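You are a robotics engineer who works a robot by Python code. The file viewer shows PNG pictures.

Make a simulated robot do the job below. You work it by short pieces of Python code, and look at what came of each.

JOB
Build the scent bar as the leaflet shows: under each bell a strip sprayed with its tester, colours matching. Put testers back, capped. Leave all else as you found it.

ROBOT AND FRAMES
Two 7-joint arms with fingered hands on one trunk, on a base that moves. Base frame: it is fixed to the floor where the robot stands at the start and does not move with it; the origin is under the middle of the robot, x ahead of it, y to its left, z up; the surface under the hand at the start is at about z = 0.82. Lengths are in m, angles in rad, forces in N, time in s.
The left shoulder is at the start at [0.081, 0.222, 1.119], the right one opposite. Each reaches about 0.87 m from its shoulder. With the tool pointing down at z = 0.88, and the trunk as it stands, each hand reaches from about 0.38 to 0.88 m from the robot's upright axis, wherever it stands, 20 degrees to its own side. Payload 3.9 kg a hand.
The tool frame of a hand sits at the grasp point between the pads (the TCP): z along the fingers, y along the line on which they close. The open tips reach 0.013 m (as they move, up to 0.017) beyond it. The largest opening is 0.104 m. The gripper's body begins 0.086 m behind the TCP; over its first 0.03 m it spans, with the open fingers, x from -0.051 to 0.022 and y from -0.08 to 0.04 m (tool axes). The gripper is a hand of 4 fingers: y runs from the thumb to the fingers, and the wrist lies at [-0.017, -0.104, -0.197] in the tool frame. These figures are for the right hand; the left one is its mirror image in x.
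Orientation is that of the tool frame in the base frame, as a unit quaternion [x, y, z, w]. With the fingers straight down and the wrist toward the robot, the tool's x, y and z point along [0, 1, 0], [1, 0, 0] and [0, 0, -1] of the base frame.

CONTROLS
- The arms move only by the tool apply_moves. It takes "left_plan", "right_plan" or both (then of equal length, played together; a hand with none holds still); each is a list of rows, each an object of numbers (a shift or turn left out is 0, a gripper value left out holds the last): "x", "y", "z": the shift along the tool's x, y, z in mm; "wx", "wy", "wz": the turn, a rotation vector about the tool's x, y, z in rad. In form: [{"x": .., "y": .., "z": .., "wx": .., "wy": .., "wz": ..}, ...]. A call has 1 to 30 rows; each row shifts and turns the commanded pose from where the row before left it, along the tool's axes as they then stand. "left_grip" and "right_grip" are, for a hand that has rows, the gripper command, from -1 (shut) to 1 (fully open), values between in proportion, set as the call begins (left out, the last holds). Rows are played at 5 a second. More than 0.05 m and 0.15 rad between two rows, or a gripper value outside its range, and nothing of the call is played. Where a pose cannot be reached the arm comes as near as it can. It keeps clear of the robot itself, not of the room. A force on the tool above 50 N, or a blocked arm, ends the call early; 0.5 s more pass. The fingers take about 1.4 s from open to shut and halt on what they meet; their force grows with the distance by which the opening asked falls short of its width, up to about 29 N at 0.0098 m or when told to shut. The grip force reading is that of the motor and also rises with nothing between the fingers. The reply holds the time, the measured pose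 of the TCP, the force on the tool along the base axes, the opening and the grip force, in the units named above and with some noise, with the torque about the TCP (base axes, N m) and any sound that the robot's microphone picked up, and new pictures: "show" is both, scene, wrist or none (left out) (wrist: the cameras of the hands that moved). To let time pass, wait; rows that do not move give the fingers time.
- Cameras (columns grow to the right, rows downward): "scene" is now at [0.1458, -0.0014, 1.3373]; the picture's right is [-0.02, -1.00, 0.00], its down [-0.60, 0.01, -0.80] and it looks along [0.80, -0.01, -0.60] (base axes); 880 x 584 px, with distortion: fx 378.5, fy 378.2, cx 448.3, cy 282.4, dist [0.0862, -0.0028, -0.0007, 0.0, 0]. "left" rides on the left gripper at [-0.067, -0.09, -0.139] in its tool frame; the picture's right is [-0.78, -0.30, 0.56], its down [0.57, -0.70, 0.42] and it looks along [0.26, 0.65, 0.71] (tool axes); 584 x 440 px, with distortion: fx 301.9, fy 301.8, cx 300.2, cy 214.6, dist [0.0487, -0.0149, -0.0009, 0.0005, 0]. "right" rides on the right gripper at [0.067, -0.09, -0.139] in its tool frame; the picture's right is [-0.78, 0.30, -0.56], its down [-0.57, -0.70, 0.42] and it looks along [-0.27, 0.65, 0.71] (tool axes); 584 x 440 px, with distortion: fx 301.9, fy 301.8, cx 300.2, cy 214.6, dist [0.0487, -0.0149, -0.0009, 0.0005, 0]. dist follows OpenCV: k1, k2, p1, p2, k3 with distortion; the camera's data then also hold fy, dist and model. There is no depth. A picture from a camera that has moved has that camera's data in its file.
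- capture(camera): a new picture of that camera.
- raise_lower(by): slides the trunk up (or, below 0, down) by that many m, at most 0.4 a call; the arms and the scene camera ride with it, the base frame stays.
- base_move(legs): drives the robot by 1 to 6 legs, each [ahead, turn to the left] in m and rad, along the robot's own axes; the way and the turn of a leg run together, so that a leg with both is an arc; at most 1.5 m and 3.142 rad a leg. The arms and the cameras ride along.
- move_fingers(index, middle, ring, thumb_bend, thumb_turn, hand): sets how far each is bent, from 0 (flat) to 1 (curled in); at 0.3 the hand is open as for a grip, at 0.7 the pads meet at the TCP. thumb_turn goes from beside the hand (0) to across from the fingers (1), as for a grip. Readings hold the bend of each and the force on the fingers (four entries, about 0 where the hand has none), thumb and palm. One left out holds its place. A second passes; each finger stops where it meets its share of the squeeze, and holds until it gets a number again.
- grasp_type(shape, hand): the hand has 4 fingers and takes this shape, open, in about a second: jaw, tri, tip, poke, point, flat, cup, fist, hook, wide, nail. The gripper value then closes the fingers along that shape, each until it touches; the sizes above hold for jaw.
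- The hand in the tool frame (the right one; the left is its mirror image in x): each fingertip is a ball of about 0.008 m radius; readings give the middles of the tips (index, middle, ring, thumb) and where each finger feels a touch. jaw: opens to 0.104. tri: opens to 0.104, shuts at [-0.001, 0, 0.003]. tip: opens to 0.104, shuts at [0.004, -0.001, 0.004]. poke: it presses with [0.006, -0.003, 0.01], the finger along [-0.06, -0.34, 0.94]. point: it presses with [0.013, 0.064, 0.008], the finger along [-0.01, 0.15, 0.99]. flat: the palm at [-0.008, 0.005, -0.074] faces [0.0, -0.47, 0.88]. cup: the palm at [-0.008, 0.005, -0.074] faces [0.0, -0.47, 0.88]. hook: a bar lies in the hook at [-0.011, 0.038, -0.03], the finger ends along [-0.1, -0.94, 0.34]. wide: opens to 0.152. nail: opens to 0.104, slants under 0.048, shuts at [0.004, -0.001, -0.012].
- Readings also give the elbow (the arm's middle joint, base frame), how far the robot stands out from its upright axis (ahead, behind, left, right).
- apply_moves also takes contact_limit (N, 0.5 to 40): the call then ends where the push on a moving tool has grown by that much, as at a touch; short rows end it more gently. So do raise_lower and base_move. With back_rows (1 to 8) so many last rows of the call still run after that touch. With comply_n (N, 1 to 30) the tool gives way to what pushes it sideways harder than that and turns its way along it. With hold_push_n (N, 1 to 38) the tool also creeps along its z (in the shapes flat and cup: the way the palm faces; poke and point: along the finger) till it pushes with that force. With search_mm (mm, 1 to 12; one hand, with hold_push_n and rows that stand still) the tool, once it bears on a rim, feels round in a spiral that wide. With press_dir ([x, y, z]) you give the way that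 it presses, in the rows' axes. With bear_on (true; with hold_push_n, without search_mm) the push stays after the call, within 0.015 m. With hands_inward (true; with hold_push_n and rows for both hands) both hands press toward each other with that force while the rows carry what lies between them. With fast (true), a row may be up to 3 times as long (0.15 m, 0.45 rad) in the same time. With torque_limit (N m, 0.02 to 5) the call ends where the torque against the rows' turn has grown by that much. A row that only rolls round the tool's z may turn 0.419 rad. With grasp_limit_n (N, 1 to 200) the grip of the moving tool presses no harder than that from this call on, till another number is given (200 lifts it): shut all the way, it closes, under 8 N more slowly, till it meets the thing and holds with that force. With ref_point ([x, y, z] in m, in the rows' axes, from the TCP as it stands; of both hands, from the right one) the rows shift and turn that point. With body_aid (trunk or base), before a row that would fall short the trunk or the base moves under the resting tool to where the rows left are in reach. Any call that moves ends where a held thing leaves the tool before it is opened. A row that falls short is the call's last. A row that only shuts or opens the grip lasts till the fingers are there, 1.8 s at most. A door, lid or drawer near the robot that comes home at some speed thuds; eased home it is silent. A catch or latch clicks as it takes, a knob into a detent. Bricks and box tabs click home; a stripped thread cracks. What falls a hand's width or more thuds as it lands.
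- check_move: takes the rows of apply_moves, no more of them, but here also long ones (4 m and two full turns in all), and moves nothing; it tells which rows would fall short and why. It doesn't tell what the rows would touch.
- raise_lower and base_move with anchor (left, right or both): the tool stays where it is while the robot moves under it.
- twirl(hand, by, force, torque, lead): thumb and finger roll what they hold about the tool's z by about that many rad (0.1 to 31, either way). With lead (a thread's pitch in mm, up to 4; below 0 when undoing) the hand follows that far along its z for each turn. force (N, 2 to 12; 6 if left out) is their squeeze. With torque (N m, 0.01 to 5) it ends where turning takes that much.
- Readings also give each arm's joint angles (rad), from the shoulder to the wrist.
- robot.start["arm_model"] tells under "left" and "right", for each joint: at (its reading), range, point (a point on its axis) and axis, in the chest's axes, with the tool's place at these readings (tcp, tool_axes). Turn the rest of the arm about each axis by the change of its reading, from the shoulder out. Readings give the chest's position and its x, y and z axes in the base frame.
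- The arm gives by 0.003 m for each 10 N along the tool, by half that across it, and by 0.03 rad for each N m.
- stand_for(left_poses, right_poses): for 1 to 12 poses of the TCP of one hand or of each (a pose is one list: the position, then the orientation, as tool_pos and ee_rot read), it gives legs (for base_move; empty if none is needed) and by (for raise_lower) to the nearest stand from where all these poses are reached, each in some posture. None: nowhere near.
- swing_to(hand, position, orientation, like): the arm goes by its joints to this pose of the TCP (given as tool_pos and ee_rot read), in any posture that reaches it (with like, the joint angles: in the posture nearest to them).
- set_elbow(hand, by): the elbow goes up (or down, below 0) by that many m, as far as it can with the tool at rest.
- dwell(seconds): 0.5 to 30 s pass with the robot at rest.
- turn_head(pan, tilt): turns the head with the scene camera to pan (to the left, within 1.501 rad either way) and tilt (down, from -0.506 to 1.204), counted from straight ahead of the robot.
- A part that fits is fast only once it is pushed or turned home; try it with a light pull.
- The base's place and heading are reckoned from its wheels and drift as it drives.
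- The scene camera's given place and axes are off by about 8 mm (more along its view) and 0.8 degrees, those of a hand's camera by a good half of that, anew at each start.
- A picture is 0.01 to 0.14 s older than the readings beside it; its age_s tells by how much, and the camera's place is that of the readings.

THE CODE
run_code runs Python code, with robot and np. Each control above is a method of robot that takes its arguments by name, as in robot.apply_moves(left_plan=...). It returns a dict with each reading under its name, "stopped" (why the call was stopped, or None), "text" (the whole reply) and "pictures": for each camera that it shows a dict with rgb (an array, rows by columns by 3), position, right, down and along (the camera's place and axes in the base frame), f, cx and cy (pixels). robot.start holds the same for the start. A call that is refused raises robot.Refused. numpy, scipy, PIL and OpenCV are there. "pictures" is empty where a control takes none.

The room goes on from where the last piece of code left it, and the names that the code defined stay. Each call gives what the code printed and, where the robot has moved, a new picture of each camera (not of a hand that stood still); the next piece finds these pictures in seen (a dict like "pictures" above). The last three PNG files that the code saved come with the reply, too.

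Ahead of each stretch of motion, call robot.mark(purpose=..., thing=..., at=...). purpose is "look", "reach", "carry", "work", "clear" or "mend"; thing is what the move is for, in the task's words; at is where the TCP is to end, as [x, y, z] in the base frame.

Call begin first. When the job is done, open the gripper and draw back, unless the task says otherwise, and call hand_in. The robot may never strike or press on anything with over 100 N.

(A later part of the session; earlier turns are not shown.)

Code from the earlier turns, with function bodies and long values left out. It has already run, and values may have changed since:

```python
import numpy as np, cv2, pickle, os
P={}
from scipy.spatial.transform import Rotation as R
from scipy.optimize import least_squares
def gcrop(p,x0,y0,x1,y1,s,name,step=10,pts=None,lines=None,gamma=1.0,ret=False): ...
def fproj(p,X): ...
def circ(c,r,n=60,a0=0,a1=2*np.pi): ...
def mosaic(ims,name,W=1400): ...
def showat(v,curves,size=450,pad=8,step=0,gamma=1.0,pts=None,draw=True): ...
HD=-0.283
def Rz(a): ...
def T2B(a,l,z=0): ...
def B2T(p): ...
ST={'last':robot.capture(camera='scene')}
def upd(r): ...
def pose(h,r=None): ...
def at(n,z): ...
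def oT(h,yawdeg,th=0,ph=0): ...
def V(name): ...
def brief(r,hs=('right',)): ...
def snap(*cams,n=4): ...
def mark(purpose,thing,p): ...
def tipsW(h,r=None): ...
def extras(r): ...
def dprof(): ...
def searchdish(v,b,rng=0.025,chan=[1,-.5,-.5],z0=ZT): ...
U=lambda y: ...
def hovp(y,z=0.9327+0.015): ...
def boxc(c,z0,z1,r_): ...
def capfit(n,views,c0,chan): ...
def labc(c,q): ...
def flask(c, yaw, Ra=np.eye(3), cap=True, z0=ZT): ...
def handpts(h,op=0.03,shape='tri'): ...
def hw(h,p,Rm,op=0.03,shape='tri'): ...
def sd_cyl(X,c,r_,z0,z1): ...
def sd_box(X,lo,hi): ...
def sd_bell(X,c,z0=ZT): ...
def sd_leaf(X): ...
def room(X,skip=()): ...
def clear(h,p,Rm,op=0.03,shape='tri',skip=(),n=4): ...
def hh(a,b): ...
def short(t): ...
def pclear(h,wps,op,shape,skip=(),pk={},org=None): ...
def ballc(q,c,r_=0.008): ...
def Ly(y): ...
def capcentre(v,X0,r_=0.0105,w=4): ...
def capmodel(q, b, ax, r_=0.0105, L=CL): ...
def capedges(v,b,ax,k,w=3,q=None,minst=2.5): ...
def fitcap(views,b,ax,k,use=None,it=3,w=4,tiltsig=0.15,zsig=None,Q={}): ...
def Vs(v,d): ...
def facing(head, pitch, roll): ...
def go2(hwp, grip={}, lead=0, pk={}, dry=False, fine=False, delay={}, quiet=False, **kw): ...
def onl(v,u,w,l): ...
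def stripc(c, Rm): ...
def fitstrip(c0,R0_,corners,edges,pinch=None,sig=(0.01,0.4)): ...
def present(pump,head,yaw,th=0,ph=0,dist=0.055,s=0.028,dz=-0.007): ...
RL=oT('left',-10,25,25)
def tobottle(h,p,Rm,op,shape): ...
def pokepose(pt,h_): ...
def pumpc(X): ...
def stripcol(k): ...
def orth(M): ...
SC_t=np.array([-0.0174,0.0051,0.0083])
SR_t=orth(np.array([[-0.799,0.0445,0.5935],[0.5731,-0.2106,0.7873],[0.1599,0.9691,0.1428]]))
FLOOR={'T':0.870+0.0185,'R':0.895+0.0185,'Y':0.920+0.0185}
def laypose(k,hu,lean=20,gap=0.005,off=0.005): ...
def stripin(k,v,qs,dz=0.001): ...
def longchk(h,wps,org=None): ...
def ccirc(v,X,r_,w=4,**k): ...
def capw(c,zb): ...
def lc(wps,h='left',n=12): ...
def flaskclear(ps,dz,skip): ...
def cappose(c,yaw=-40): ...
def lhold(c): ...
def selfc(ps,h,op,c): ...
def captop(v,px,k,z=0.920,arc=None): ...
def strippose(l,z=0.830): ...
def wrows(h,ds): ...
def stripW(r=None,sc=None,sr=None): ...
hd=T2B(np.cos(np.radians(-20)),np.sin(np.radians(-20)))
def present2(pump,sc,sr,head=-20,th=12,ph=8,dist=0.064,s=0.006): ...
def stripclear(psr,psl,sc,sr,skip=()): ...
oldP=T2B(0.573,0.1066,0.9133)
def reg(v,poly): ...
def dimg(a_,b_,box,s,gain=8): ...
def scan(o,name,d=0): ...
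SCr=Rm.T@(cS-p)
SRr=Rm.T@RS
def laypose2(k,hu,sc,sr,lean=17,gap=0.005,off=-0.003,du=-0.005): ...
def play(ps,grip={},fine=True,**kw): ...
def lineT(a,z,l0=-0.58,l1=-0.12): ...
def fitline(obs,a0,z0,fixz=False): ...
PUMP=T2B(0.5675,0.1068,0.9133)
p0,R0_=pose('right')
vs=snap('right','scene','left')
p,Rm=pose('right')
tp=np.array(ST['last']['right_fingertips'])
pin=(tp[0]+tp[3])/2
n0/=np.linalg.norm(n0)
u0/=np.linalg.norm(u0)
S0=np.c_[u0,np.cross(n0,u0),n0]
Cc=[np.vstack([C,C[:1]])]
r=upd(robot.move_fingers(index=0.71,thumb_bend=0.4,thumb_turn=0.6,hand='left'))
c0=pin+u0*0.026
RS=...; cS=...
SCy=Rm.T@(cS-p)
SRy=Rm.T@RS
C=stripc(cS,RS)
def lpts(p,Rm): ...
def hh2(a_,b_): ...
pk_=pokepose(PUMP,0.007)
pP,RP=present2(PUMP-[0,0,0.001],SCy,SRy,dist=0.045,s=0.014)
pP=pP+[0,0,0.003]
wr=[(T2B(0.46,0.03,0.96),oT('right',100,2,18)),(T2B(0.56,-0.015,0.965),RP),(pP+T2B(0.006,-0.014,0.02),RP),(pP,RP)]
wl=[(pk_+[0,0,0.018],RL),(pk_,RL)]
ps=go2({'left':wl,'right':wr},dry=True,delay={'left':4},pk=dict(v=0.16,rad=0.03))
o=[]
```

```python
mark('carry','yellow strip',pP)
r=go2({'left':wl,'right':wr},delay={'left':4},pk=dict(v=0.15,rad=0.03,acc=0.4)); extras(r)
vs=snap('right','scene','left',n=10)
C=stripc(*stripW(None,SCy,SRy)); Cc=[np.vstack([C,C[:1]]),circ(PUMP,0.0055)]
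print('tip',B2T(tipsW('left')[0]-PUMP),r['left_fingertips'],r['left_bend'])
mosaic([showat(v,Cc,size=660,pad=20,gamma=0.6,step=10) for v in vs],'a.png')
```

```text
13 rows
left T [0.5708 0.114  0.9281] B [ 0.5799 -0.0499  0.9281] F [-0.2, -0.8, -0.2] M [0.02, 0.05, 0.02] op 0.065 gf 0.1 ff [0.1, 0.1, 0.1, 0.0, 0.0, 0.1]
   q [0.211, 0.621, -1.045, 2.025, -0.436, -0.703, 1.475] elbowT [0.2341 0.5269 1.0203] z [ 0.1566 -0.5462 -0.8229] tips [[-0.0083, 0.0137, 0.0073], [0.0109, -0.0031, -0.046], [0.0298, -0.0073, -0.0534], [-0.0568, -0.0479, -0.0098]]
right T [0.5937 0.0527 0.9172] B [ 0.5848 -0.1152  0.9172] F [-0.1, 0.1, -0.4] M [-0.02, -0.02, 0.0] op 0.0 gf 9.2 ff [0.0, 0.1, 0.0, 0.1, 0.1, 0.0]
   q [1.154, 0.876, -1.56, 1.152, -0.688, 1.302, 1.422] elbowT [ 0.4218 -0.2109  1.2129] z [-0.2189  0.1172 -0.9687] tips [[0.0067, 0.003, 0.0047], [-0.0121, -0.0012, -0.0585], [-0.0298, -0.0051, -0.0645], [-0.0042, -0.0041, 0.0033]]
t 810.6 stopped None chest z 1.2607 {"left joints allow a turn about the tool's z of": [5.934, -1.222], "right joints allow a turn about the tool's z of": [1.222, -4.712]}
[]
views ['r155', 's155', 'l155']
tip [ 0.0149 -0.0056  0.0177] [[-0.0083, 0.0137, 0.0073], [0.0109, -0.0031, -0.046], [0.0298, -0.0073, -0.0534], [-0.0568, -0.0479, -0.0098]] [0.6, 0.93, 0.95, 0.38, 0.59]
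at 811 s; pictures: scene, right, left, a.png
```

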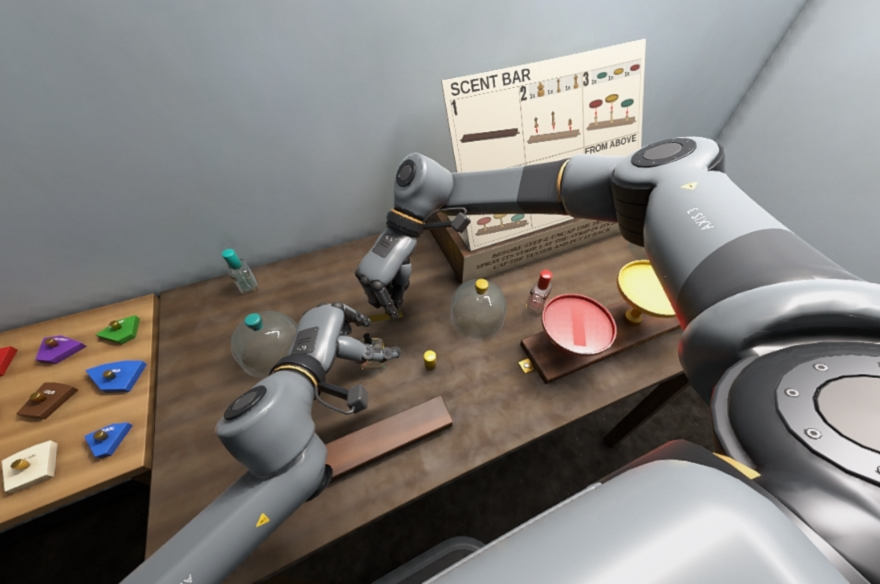

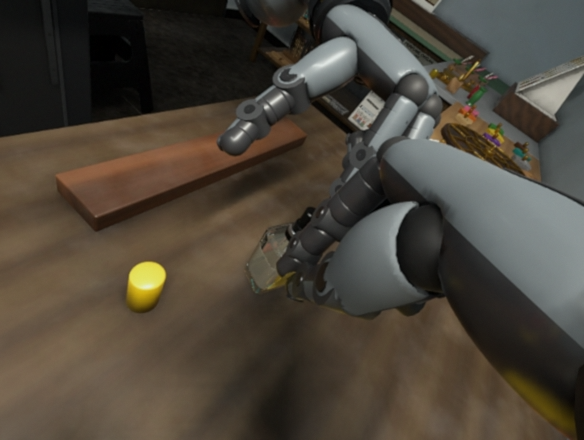

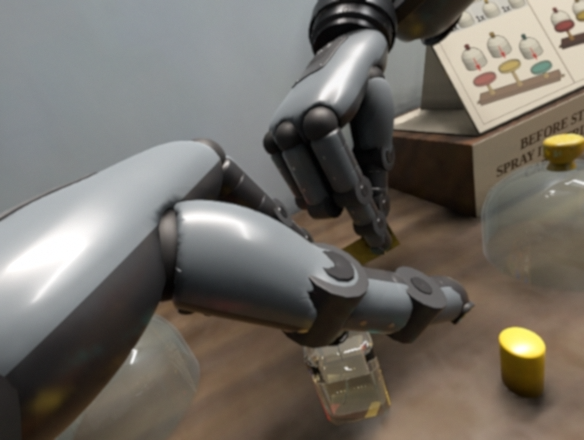

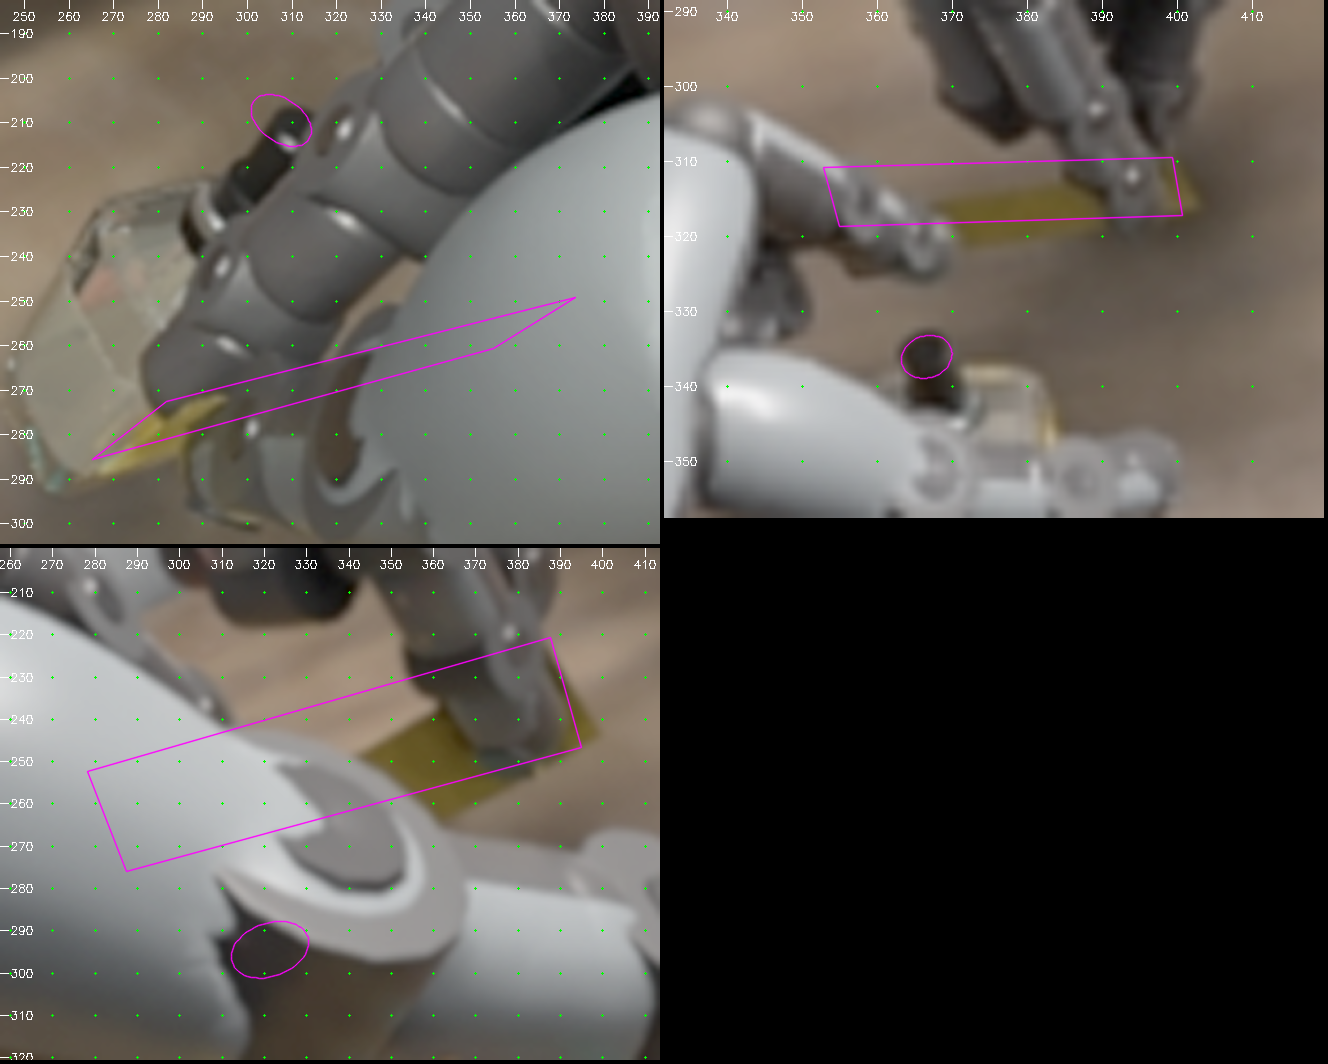

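```python
r=upd(robot.move_fingers(index=0.71,hand='left')); print('tip',B2T(tipsW('left')[0]-PUMP),r['left_fingertips'],r['left_bend'])
vs=snap('right','scene','left',n=10)
mosaic([gcrop(V(vs[1]),345,295,410,345,10,None,5,ret=True,gamma=0.6),gcrop(V(vs[2]),330,210,410,280,8,None,10,ret=True,gamma=0.6),gcrop(V(vs[0]),250,180,345,305,5,None,10,ret=True,gamma=0.45)],'a.png')
```

```text
tip [ 0.0195 -0.0061  0.0193] [[-0.0079, 0.0184, 0.0077], [0.0109, -0.0031, -0.046], [0.0298, -0.0073, -0.0534], [-0.0568, -0.0479, -0.0098]] [0.56, 0.93, 0.95, 0.38, 0.59]
views ['r156', 's156', 'l156']
at 812 s; pictures: scene, left, a.png
```

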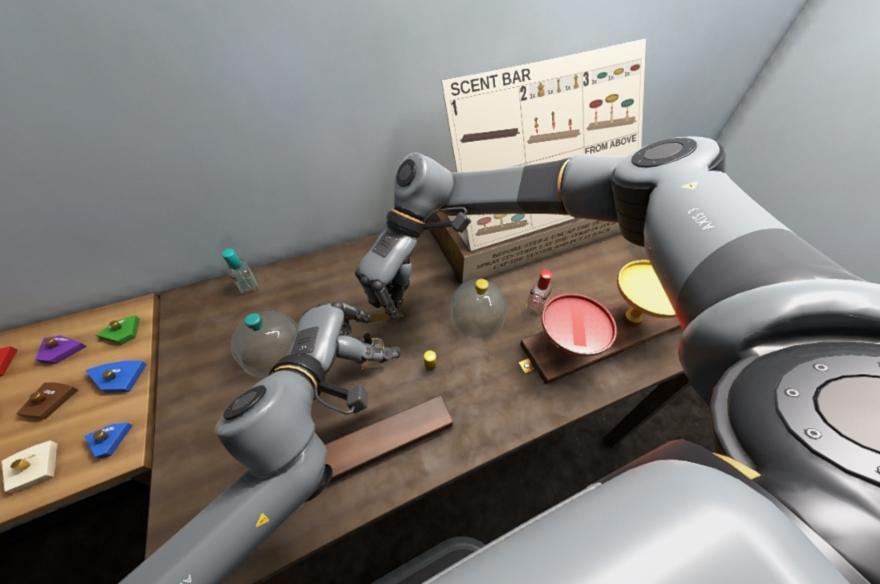

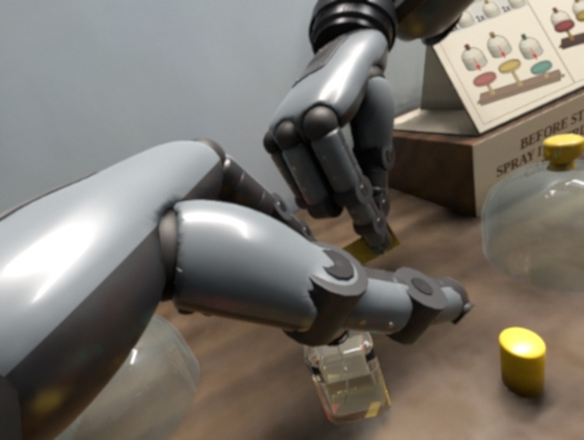

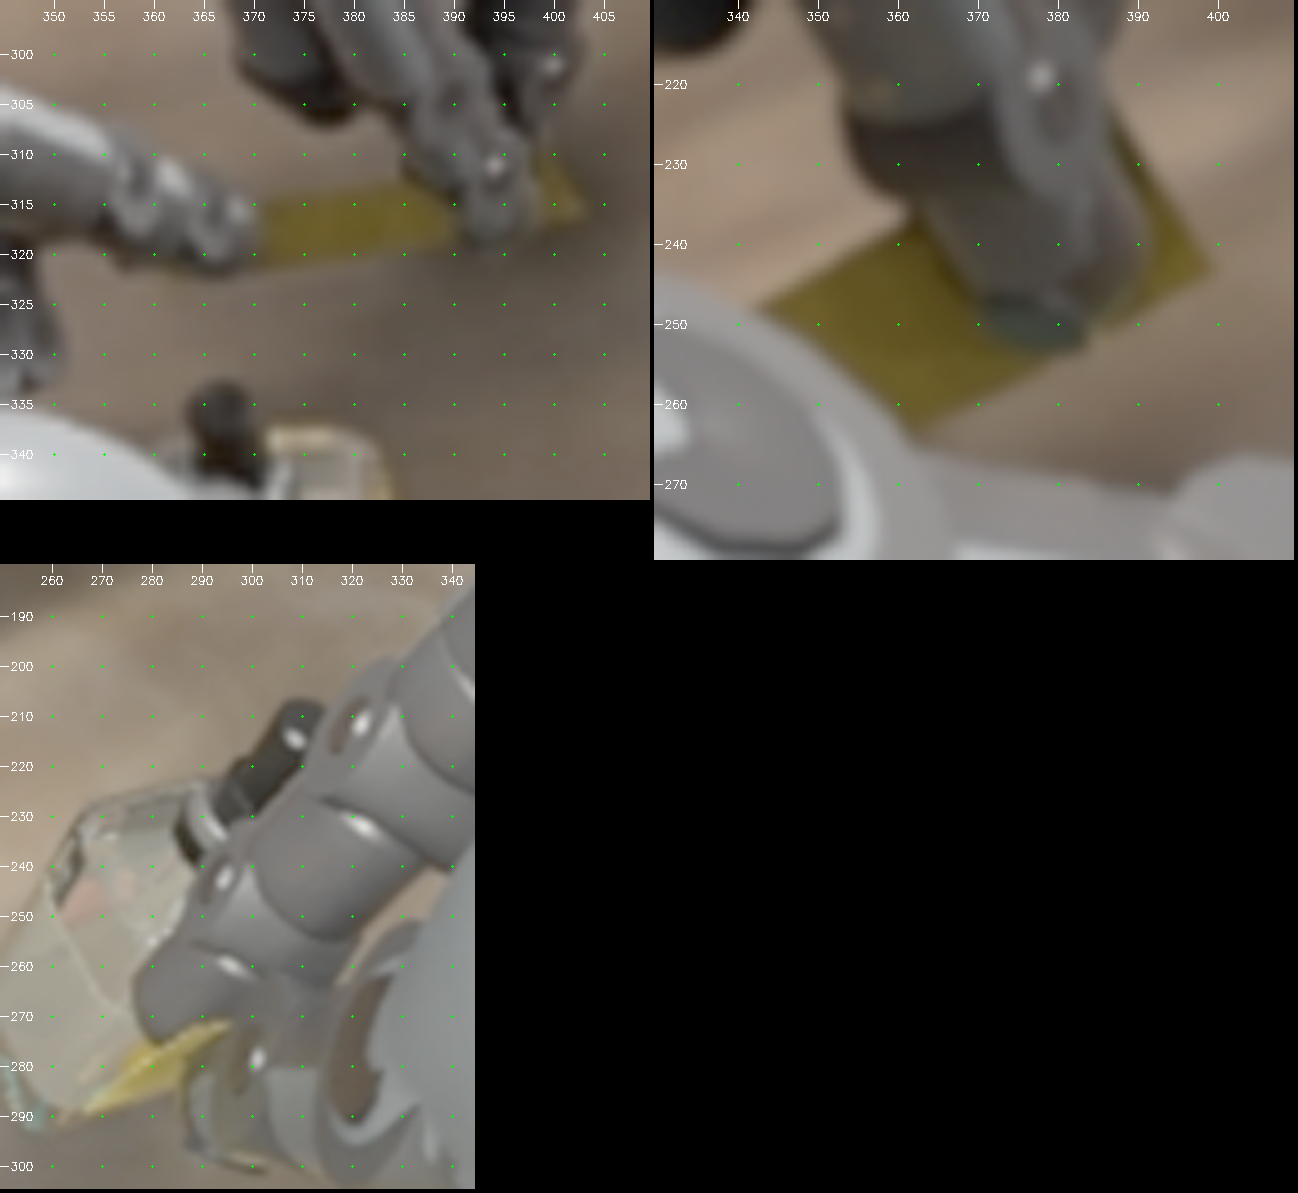

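```python
for i in range(3):
    r=upd(robot.dwell(seconds=0.8)); print(r['t'],r['left_fingertips'][0],r['left_bend'],r['left_finger forces'],r['left_gripper_force'],r['left_opening'])
c_,R_=stripW(None,SCy,SRy)
cS,RS=fitstrip(c_,R_,[('s156',3,(403.5,316)),('l156',3,(399.7,243)),('r156',3,(266,289.5))],[('s156',(1,2),(371,314.7)),('s156',(1,2),(386,312.7)),('s156',(0,3),(371,321.5)),('s156',(0,3),(389,319.2)),('l156',(1,2),(343,247.7)),('l156',(1,2),(361,237.3)),('l156',(0,3),(363,263.3)),('l156',(0,3),(378,255)),('l156',(2,3),(388,225)),('r156',(2,3),(280,277.5))])
print('shift',B2T(cS-c_),'u',B2T(RS[:,0]),'n',B2T(RS[:,2]))
t_=((cS-PUMP)@RS[:,2])/(hd@RS[:,2]); print('hit dist',t_,RS.T@(PUMP-[0,0,0.005]+hd*t_-cS))
```

```text
812.7 [-0.0083, 0.0089, 0.0044] [0.68, 0.93, 0.95, 0.37, 0.59] [0.1, 0.0, 0.1, 0.0, 0.1, 0.0] 0.0 0.0624
813.5 [-0.007, 0.0056, 0.0031] [0.71, 0.93, 0.95, 0.37, 0.59] [0.1, 0.0, 0.0, 0.0, 0.0, 0.0] 0.0 0.0596
814.3 [-0.007, 0.0056, 0.0031] [0.71, 0.93, 0.95, 0.37, 0.59] [0.0, 0.0, 0.0, 0.0, 0.0, 0.0] 0.0 0.0595
res [-0.6 -0.  -0.3 -0.2 -4.8  0.8 -0.4  0.8 -1.   0.4  0.7  1.1 -0.3 -0.1 -1.3 -0.8 -0.  -0.4 -1.3 -0.2  0.1  0.8]
shift [ 0.0007 -0.004  -0.0128] u [ 0.3855  0.8498 -0.3594] n [-0.9028  0.4279  0.0436]
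hit dist 0.048512872610425466 [ 0.0138 -0.0146 -0.0002]
at 814 s; pictures: scene, left
```

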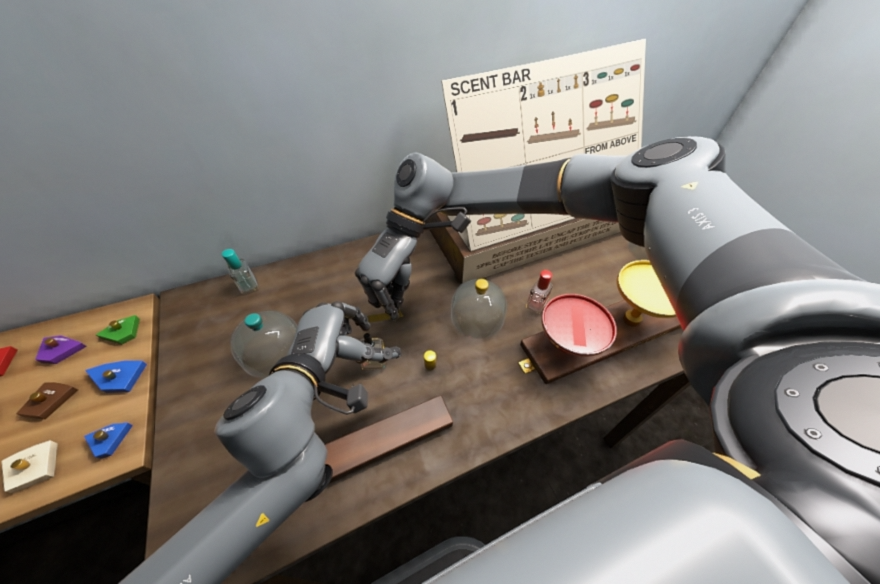

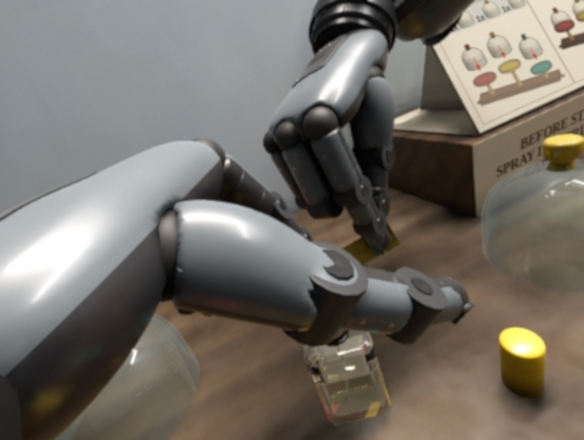

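```python
vs=snap('right','scene','left',n=12)
print('tip',B2T(tipsW('left')[0]-PUMP),ST['last']['right_fingertips'])
C=stripc(cS,RS)
mosaic([gcrop(V(vs[0]),255,260,310,300,12,None,5,ret=True,gamma=0.45),gcrop(V(vs[0]),255,260,310,300,12,None,5,ret=True,gamma=0.45,lines=[fproj(V(vs[0]),np.vstack([C,C[:1]]))]),gcrop(V(vs[1]),345,300,410,345,10,None,5,ret=True,gamma=0.6),gcrop(V(vs[2]),300,210,410,280,6,None,10,ret=True,gamma=0.6)],'a.png')
```

```text
views ['r157', 's157', 'l157']
tip [ 0.007  -0.0011  0.0174] [[0.0067, 0.003, 0.0047], [-0.0121, -0.0012, -0.0585], [-0.0298, -0.0051, -0.0645], [-0.0042, -0.0041, 0.0033]]
at 814 s; pictures: a.png
```

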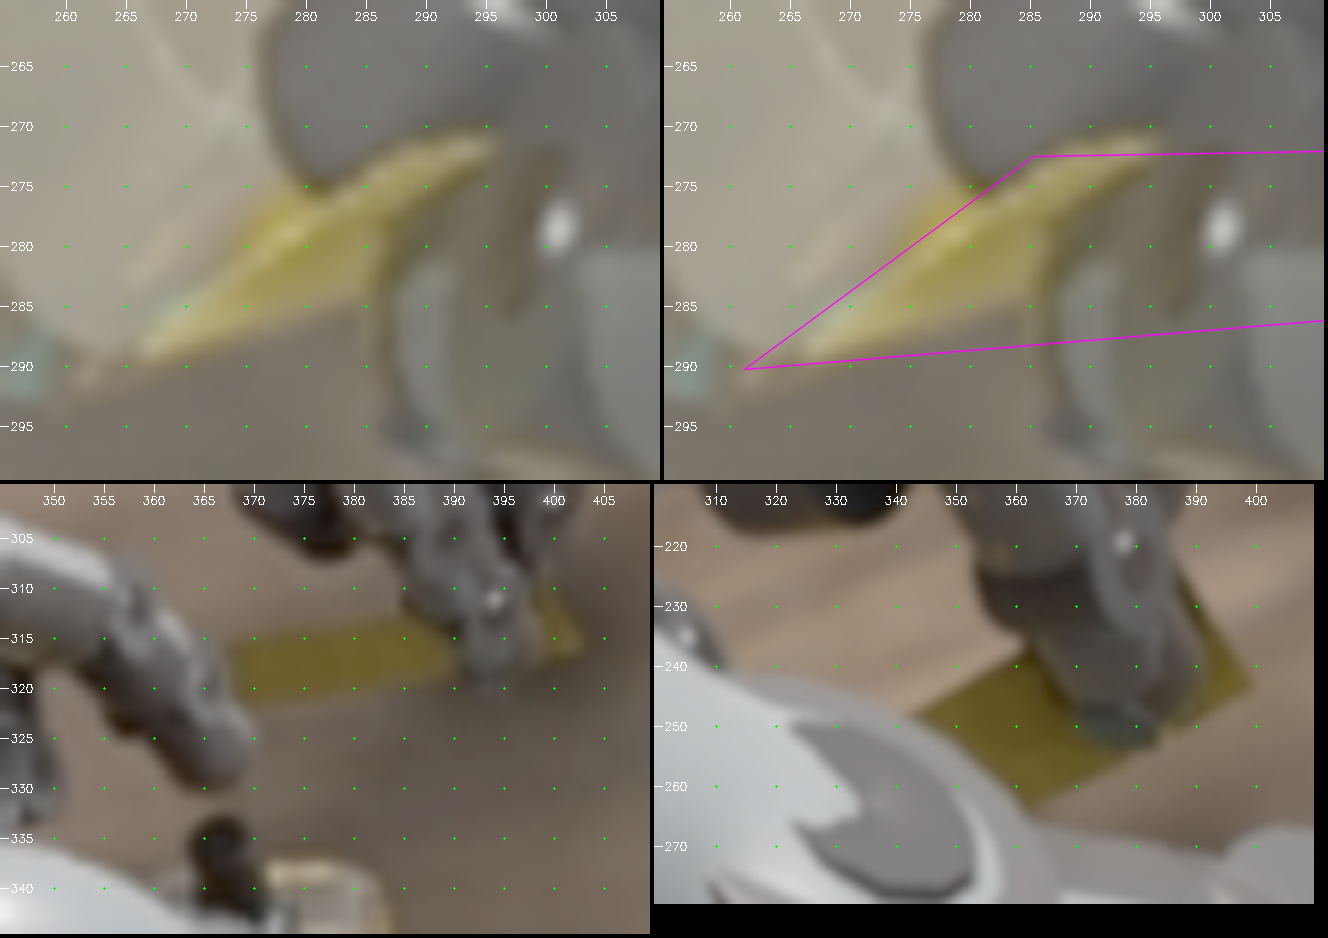

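```python
def fitstrip2(c0,R0_,corners,edges,sig={'s':1.0,'l':2.0,'r':2.5}):
    views=sorted({v for v,_,_ in corners+edges})
    def f(x):
        Rm=R0_@R.from_rotvec(x[3:6]).as_matrix(); C=stripc(x[:3],Rm); r=[]; o={v:x[6+2*i:8+2*i] for i,v in enumerate(views)}
        for v,i,q in corners: r+=list((fproj(V(v),C[i])[0]+o[v]-q)/0.5)
        for v,(i,j),q in edges:
            a,b=fproj(V(v),C[[i,j]])+o[v]; t=(b-a)/np.linalg.norm(b-a); w_=np.array(q)-a; r.append((t[0]*w_[1]-t[1]*w_[0])/0.5)
        return np.r_[r,np.concatenate([o[v]/sig[v[0]] for v in views]),(x[:3]-c0)/0.02,x[3:6]/0.5]
    s=least_squares(f,np.r_[c0,np.zeros(3+2*len(views))],x_scale=[.01]*3+[.3]*3+[2]*2*len(views),loss='soft_l1'); print(np.round(s.fun,1)); return s.x[:3],R0_@R.from_rotvec(s.x[3:6]).as_matrix()
cS,RS=fitstrip2(cS,RS,[('s157',3,(403.5,316)),('l157',3,(399.7,243)),('r157',3,(265.5,289.5))],[('s157',(1,2),(368,315.2)),('s157',(1,2),(386,312.7)),('s157',(0,3),(370,321.7)),('s157',(0,3),(389,319.2)),('l157',(1,2),(343,247.7)),('l157',(1,2),(361,237.3)),('l157',(0,3),(363,263.3)),('l157',(0,3),(378,255)),('l157',(2,3),(388,225)),('r157',(2,3),(280,277.5)),('r157',(2,3),(287,272.7)),('r157',(0,3),(285,284.3)),('r157',(0,3),(275,287))])
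print('u',B2T(RS[:,0]),'n',B2T(RS[:,2]))
t_=((cS-PUMP)@RS[:,2])/(hd@RS[:,2]); print('hit dist',t_,RS.T@(PUMP-[0,0,0.005]+hd*t_-cS))
p,Rm=pose('right'); SCy=Rm.T@(cS-p); SRy=Rm.T@RS; tp=np.array(ST['last']['right_fingertips']); print(SCy,SRy,'pinch in strip',SRy.T@((tp[0]+tp[3])/2-SCy))
```

```text
[-0.4 -0.7 -0.   0.6 -0.1 -0.4 -1.9  1.2 -2.7  0.7  1.1  1.1 -0.6 -0.5  0.2  0.2 -1.   1.   0.2  0.7  0.1  1.2 -2.1  0.6  0.2 -0.   0.   0.1 -0.  -0.1 -0.1]
u [ 0.3328  0.8936 -0.3011] n [-0.9306  0.3628  0.0484]
hit dist 0.04659050197861247 [ 0.0142 -0.0125 -0.0002]
[-0.0214  0.0144  0.0148] [[-0.7069  0.0442  0.7059]
 [ 0.6591 -0.3211  0.6801]
 [ 0.2568  0.946   0.1978]] pinch in strip [-0.0287 -0.0044  0.0037]
at 814 s; pictures: none, as the robot has not moved
```

```python
mark('work','yellow tester',pose('left')[0]+T2B(-0.009,0.0026,-0.028))
r=upd(robot.apply_moves(right_plan=wrows('right',[[0,0,0.006],[0,0,0.006],[0,0,0]]),left_plan=wrows('left',[T2B(-0.005,0.0015),T2B(-0.004,0.0011),[0,0,0]])))
t0=B2T(tipsW('left')[0]-PUMP); print('tip',t0); assert np.linalg.norm(t0[:2]-[-0.002,0.0015])<0.003
base=snap('scene','left',n=12)
gap=t0[2]-0.008
r1=upd(robot.apply_moves(left_plan=wrows('left',[[0,0,-(gap-0.002)],[0,0,-0.011],[0,0,-0.009]]),show='both')); brief(r1,['left']); extras(r1); print('tip',B2T(tipsW('left')[0]-PUMP),r1['left_bend'])
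r2=upd(robot.apply_moves(left_plan=wrows('left',[[0,0,0.009],[0,0,0.011],[0,0,gap-0.002]]))); extras(r2); print('tip',B2T(tipsW('left')[0]-PUMP),r2['left_bend'])
vs=snap('scene','left','right',n=12)
q1=r1['pictures']
mosaic([gcrop(V(base[0]),340,290,415,365,5.5,None,10,ret=True,gamma=0.7),gcrop(q1['scene'],340,290,415,365,5.5,None,10,ret=True,gamma=0.7),gcrop(V(vs[0]),340,290,415,365,5.5,None,10,ret=True,gamma=0.7),gcrop(V(base[1]),280,190,410,300,3.4,None,10,ret=True,gamma=0.7),gcrop(q1['left'],280,170,410,280,3.4,None,10,ret=True,gamma=0.7),gcrop(V(vs[1]),280,190,410,300,3.4,None,10,ret=True,gamma=0.7)],'a.png')
```

```text
tip [-0.0014  0.0015  0.0171]
views ['s158', 'l158']
left T [0.5611 0.1165 0.9141] B [ 0.5713 -0.0448  0.9141] F [0.0, 2.8, 20.0] M [-0.28, -0.21, 0.06] op 0.0626 gf 10.0 ff [20.0, 0.0, 0.0, 0.1, 0.0, 0.0]
   q [0.14, 0.6, -1.028, 1.988, -0.532, -0.63, 1.503] elbowT [0.2174 0.5282 1.0118] z [ 0.1689 -0.5628 -0.8091] tips [[-0.0072, 0.0099, 0.0043], [0.0109, -0.0031, -0.046], [0.0298, -0.0073, -0.0534], [-0.0568, -0.0479, -0.0098]]
t 816.0 stopped None chest z 1.2617 {'left_touch': [[-0.0026, 0.0122, 0.0121], None, None, None], "left joints allow a turn about the tool's z of": [5.934, -1.222], 'heard': 'click'}
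['heard: click']
tip [ 0.0012 -0.0001  0.0045] [0.68, 0.93, 0.95, 0.37, 0.59]
[]
tip [-0.0009  0.0006  0.0189] [0.7, 0.93, 0.95, 0.37, 0.59]
views ['s159', 'l159', 'r159']
at 817 s; pictures: scene, right, left, a.png
```

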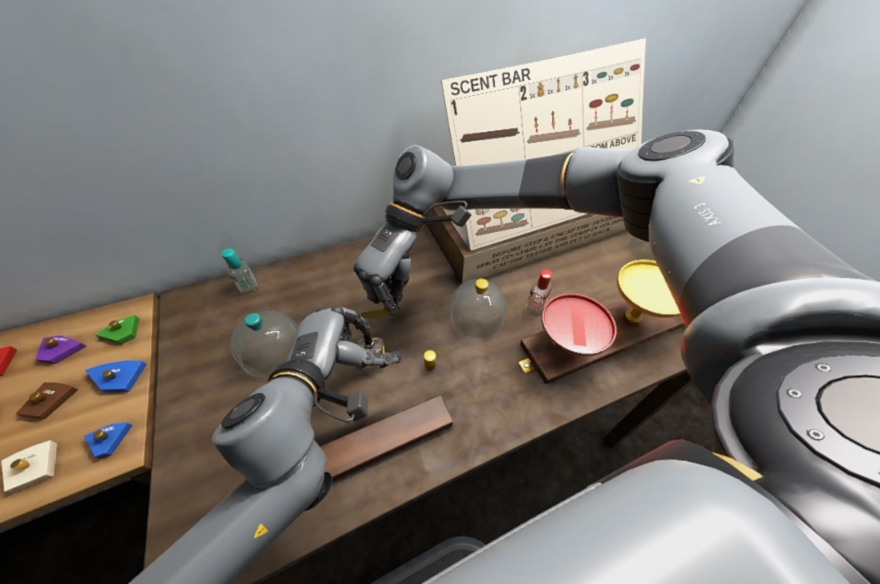

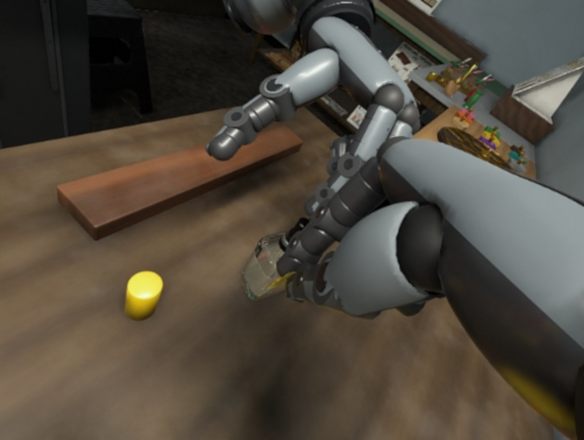

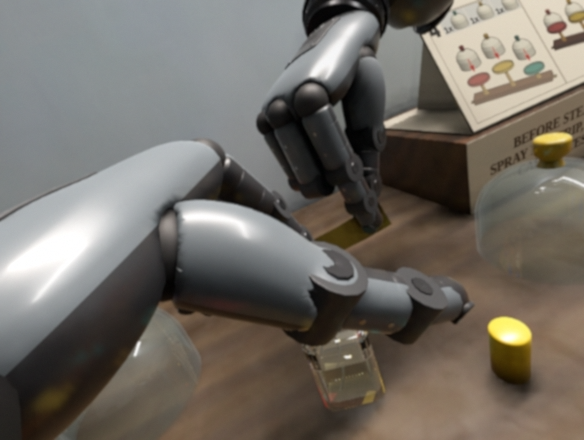

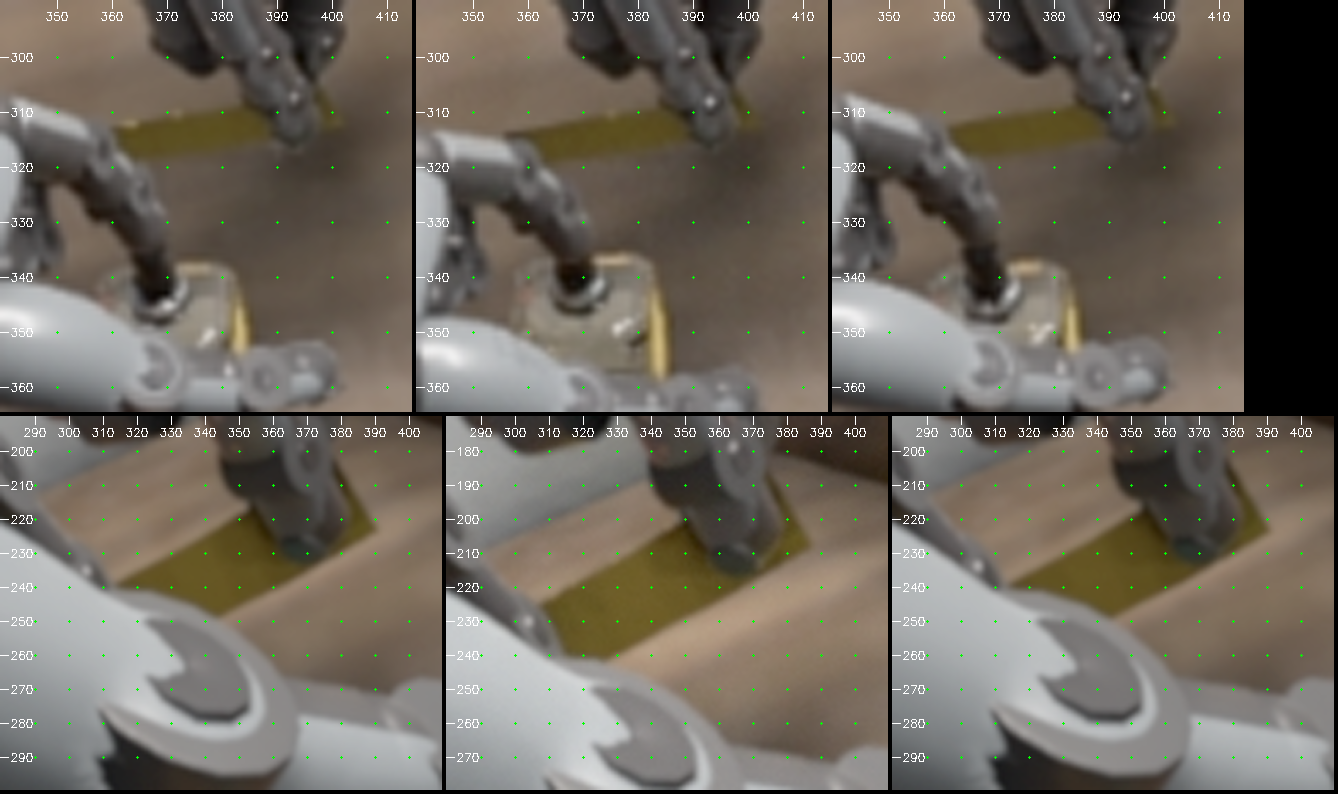

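```python
polys={'s':[[(365,313),(384,311),(385,314),(366,317)],[(350,292),(362,292),(362,300),(350,302)]],'l':[[(325,236),(348,223),(355,235),(340,241)],[(300,215),(325,205),(328,218),(305,225)]]}
for a_,b_ in zip(base,vs): print(a_,[(reg(b_,q)/reg(a_,q)).round(3) for q in polys[a_[0]]])
t0=B2T(tipsW('left')[0]-PUMP); gap=t0[2]-0.008
r1=upd(robot.apply_moves(left_plan=wrows('left',[T2B(-0.003,0.001,-0.003),[0,0,-(gap-0.005)],[0,0,-0.011],[0,0,-0.0095],[0,0,0],[0,0,0.0095],[0,0,0.011],[0,0,gap-0.002]]))); brief(r1,['left']); extras(r1); print('tip',B2T(tipsW('left')[0]-PUMP),r1['left_bend'])
vs=snap('scene','left','right',n=8)
mosaic([gcrop(V(vs[0]),340,290,415,365,8,None,10,ret=True,gamma=0.7),gcrop(V(vs[1]),280,190,410,300,5,None,10,ret=True,gamma=0.7)],'a.png')
```

```text
s158 [array([1.011, 1.002, 1.003]), array([0.997, 0.998, 0.999])]
l158 [array([0.975, 0.971, 0.968]), array([0.969, 0.968, 0.971])]
left T [0.5582 0.1164 0.9289] B [ 0.5685 -0.0441  0.9289] F [0.0, 0.1, -0.4] M [-0.02, 0.01, 0.0] op 0.061 gf 0.0 ff [0.0, 0.0, 0.0, 0.0, 0.0, 0.1]
   q [0.18, 0.635, -1.047, 2.059, -0.454, -0.71, 1.471] elbowT [0.2294 0.5375 1.0186] z [ 0.1566 -0.5462 -0.8229] tips [[-0.0072, 0.0084, 0.0037], [0.0109, -0.0031, -0.046], [0.0298, -0.0073, -0.0534], [-0.0568, -0.0479, -0.0098]]
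t 819.3 stopped None chest z 1.2604 {"left joints allow a turn about the tool's z of": [5.934, -1.396], 'heard': 'click'}
['heard: click']
tip [-0.0031  0.0003  0.0188] [0.7, 0.93, 0.95, 0.37, 0.59]
views ['s160', 'l160', 'r160']
at 819 s; pictures: scene, a.png
```

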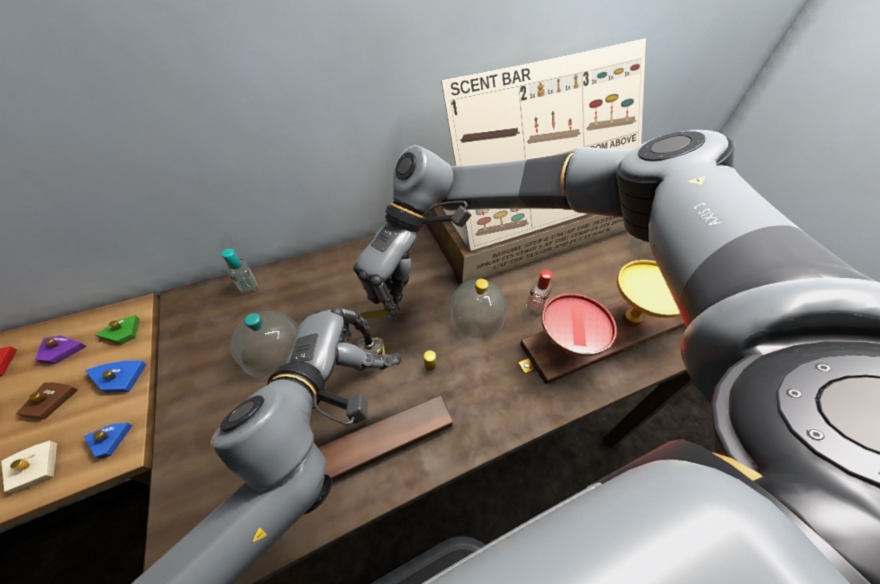

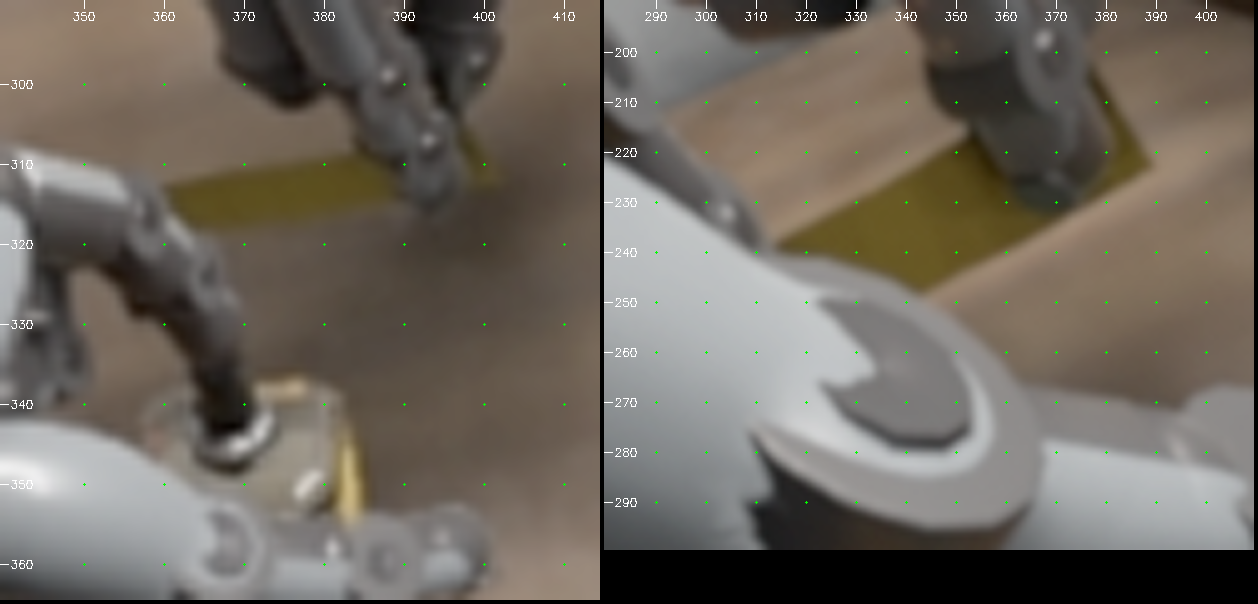

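```python
p9,R9=pose('right',P['s89']['state']); C=stripc(p9+R9@SC_t,R9@SR_t)
mosaic([gcrop(V('s89'),345,290,405,325,11,None,5,ret=True,gamma=0.6),gcrop(V('l89'),295,200,390,275,7,None,10,ret=True,gamma=0.6),gcrop(V('r89'),240,260,310,305,9.4,None,5,ret=True,gamma=0.45),gcrop(V('r89'),240,260,310,305,9.4,None,5,ret=True,gamma=0.45,lines=[fproj(V('r89'),np.vstack([C,C[:1]]))])],'a.png')
print(fproj(V('s89'),C),fproj(V('l89'),C),P['s89']['state']['right_fingertips'])
```

```text
[[354.8552 307.5687]
 [350.4535 300.3509]
 [392.9146 295.0986]
 [396.5234 302.561 ]] [[287.9142 275.4693]
 [275.1459 256.2704]
 [366.3799 212.5243]
 [378.3705 234.5676]] [[0.0068, 0.0025, 0.0045], [-0.0114, -0.0018, -0.0566], [-0.03, -0.0044, -0.0642], [-0.0023, -0.0068, 0.0026]]
at 819 s; pictures: a.png
```

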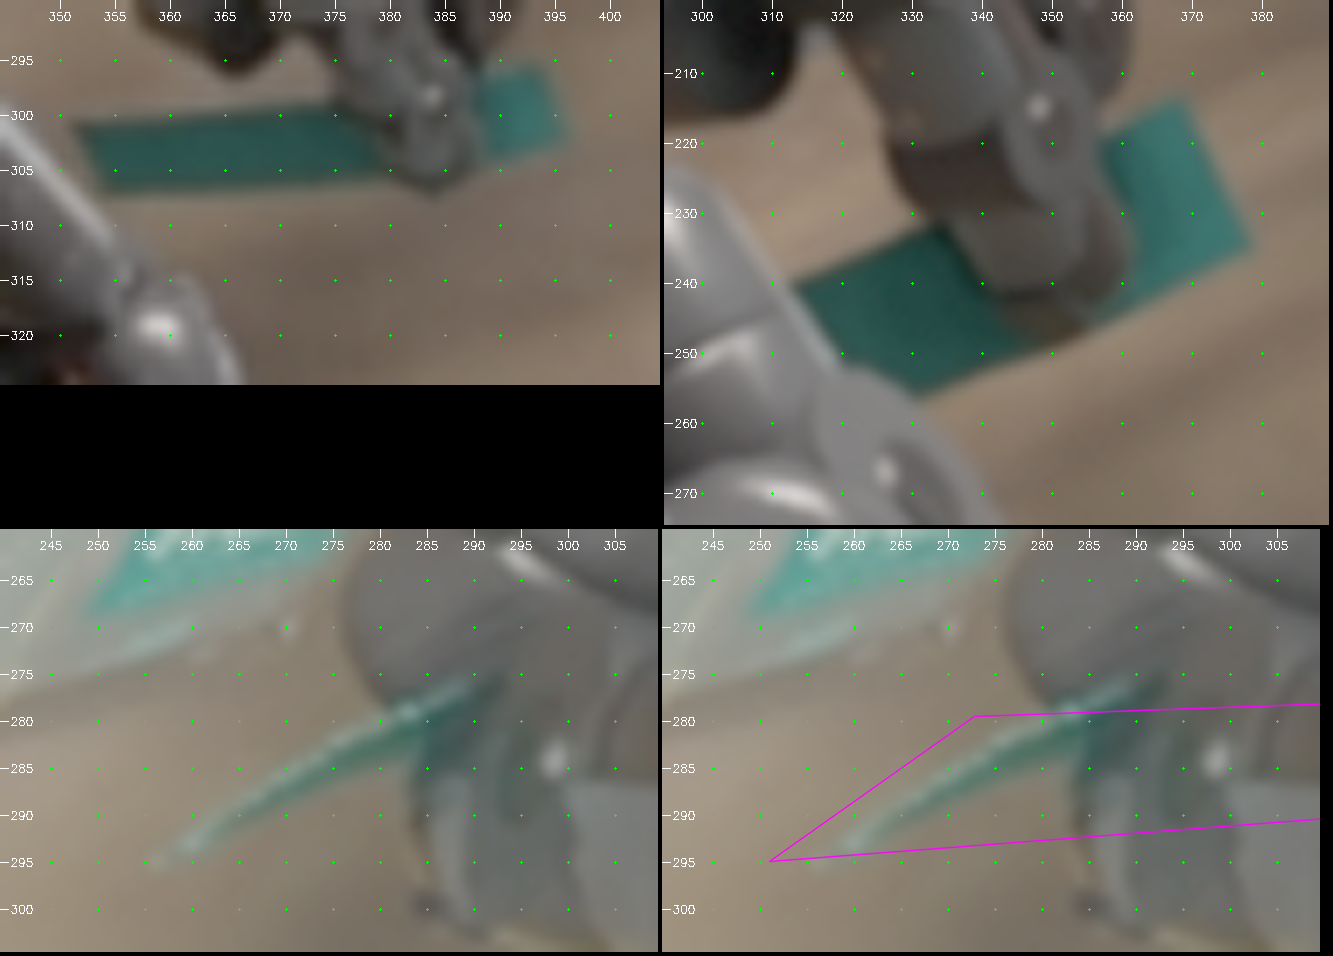

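```python
tp=np.array(P['s89']['state']['right_fingertips']); pin9=p9+R9@((tp[0]+tp[3])/2)
for sig_ in (0.001,0.01):
    def f(x):
        Rm=(R9@SR_t)@R.from_rotvec(x[3:6]).as_matrix(); C=stripc(x[:3],Rm); r=[]
        for v,i,q in [('s89',1,(351,300.5)),('s89',0,(354,307.3))]: r+=list((fproj(V(v),C[i])[0]-q)/0.7)
        for v,(i,j),q in [('s89',(1,2),(374,299)),('s89',(0,3),(378,306)),('l89',(1,2),(313,240)),('l89',(1,2),(333,231.5)),('l89',(0,3),(332,256.3)),('l89',(0,3),(348,250))]:
            a,b=fproj(V(v),C[[i,j]]); t=(b-a)/np.linalg.norm(b-a); w_=np.array(q)-a; r.append((t[0]*w_[1]-t[1]*w_[0])/(0.7 if v[0]=='s' else 1.5))
        return np.r_[r,(pin9-x[:3])@Rm[:,2]/sig_,(x[:3]-(p9+R9@SC_t))/0.02,x[3:]/0.5]
    s=least_squares(f,np.r_[p9+R9@SC_t,0,0,0],x_scale=[.01]*3+[.3]*3); c9=s.x[:3]; RS9=(R9@SR_t)@R.from_rotvec(s.x[3:6]).as_matrix()
    t_=((c9-oldP)@RS9[:,2])/(hd@RS9[:,2]); print(np.round(s.fun,1),'u',B2T(RS9[:,0]),'hit dist',t_,RS9.T@(oldP-[0,0,0.005]+hd*t_-c9),'pinch',RS9.T@(pin9-c9))
```

```text
[-0.6  0.1  0.6 -0.1 -0.5 -0.   0.7  0.1 -0.1 -0.5  0.3 -0.2  0.1  0.1 -0.2  0.  -0.2] u [ 0.4428  0.8811 -0.1661] hit dist 0.06444227047105618 [ 0.0104  0.0004 -0.0001] pinch [-0.0182 -0.0027  0.0003]
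[-0.4  0.2  0.4 -0.  -0.1  0.4  0.6 -0.  -0.1 -0.5  0.2 -0.2  0.   0.1 -0.2 -0.  -0.2] u [ 0.4133  0.8992 -0.1435] hit dist 0.06534465199039055 [ 0.0105 -0.0002 -0.0001] pinch [-0.018  -0.004   0.0021]
at 819 s; pictures: none, as the robot has not moved
```

```python
cT=at('peg3',FLOOR['T'])
for k in ('s92','s93','s94'):
    st=P[k]['state']; p_,R_=pose('right',st); tp=np.array(st['right_fingertips']); print(k,'pinch',B2T(p_+R_@((tp[0]+tp[3])/2)-cT),'y',B2T(R_[:,1]),'op',st['right_opening'],tp[[0,3]].tolist())
mosaic([showat(v,[circ(cT,0.066)],size=450,pad=8,step=10,draw=False) for v in ('s93','s94','r94')],'a.png')
st=P['s130']['state']; p_,R_=pose('right',st); print('red y',B2T(R_[:,1]),'x',B2T(R_[:,0]))
```

```text
s92 pinch [-0.0115  0.0202  0.0411] y [0.868  0.2362 0.4368] op 0.0002 [[0.0068, 0.0025, 0.0045], [-0.0016, -0.0072, 0.0028]]
s93 pinch [-0.0107  0.0198  0.0179] y [0.868  0.2362 0.4368] op 0.0002 [[0.0068, 0.0025, 0.0045], [-0.0016, -0.0072, 0.0028]]
s94 pinch [-0.0098  0.023   0.0469] y [0.8687 0.2361 0.4355] op 0.0434 [[0.0088, 0.0277, 0.004], [0.0008, -0.0314, 0.0025]]
red y [0.6493 0.5475 0.5278] x [-0.6968  0.7064  0.1245]
at 819 s; pictures: a.png
```

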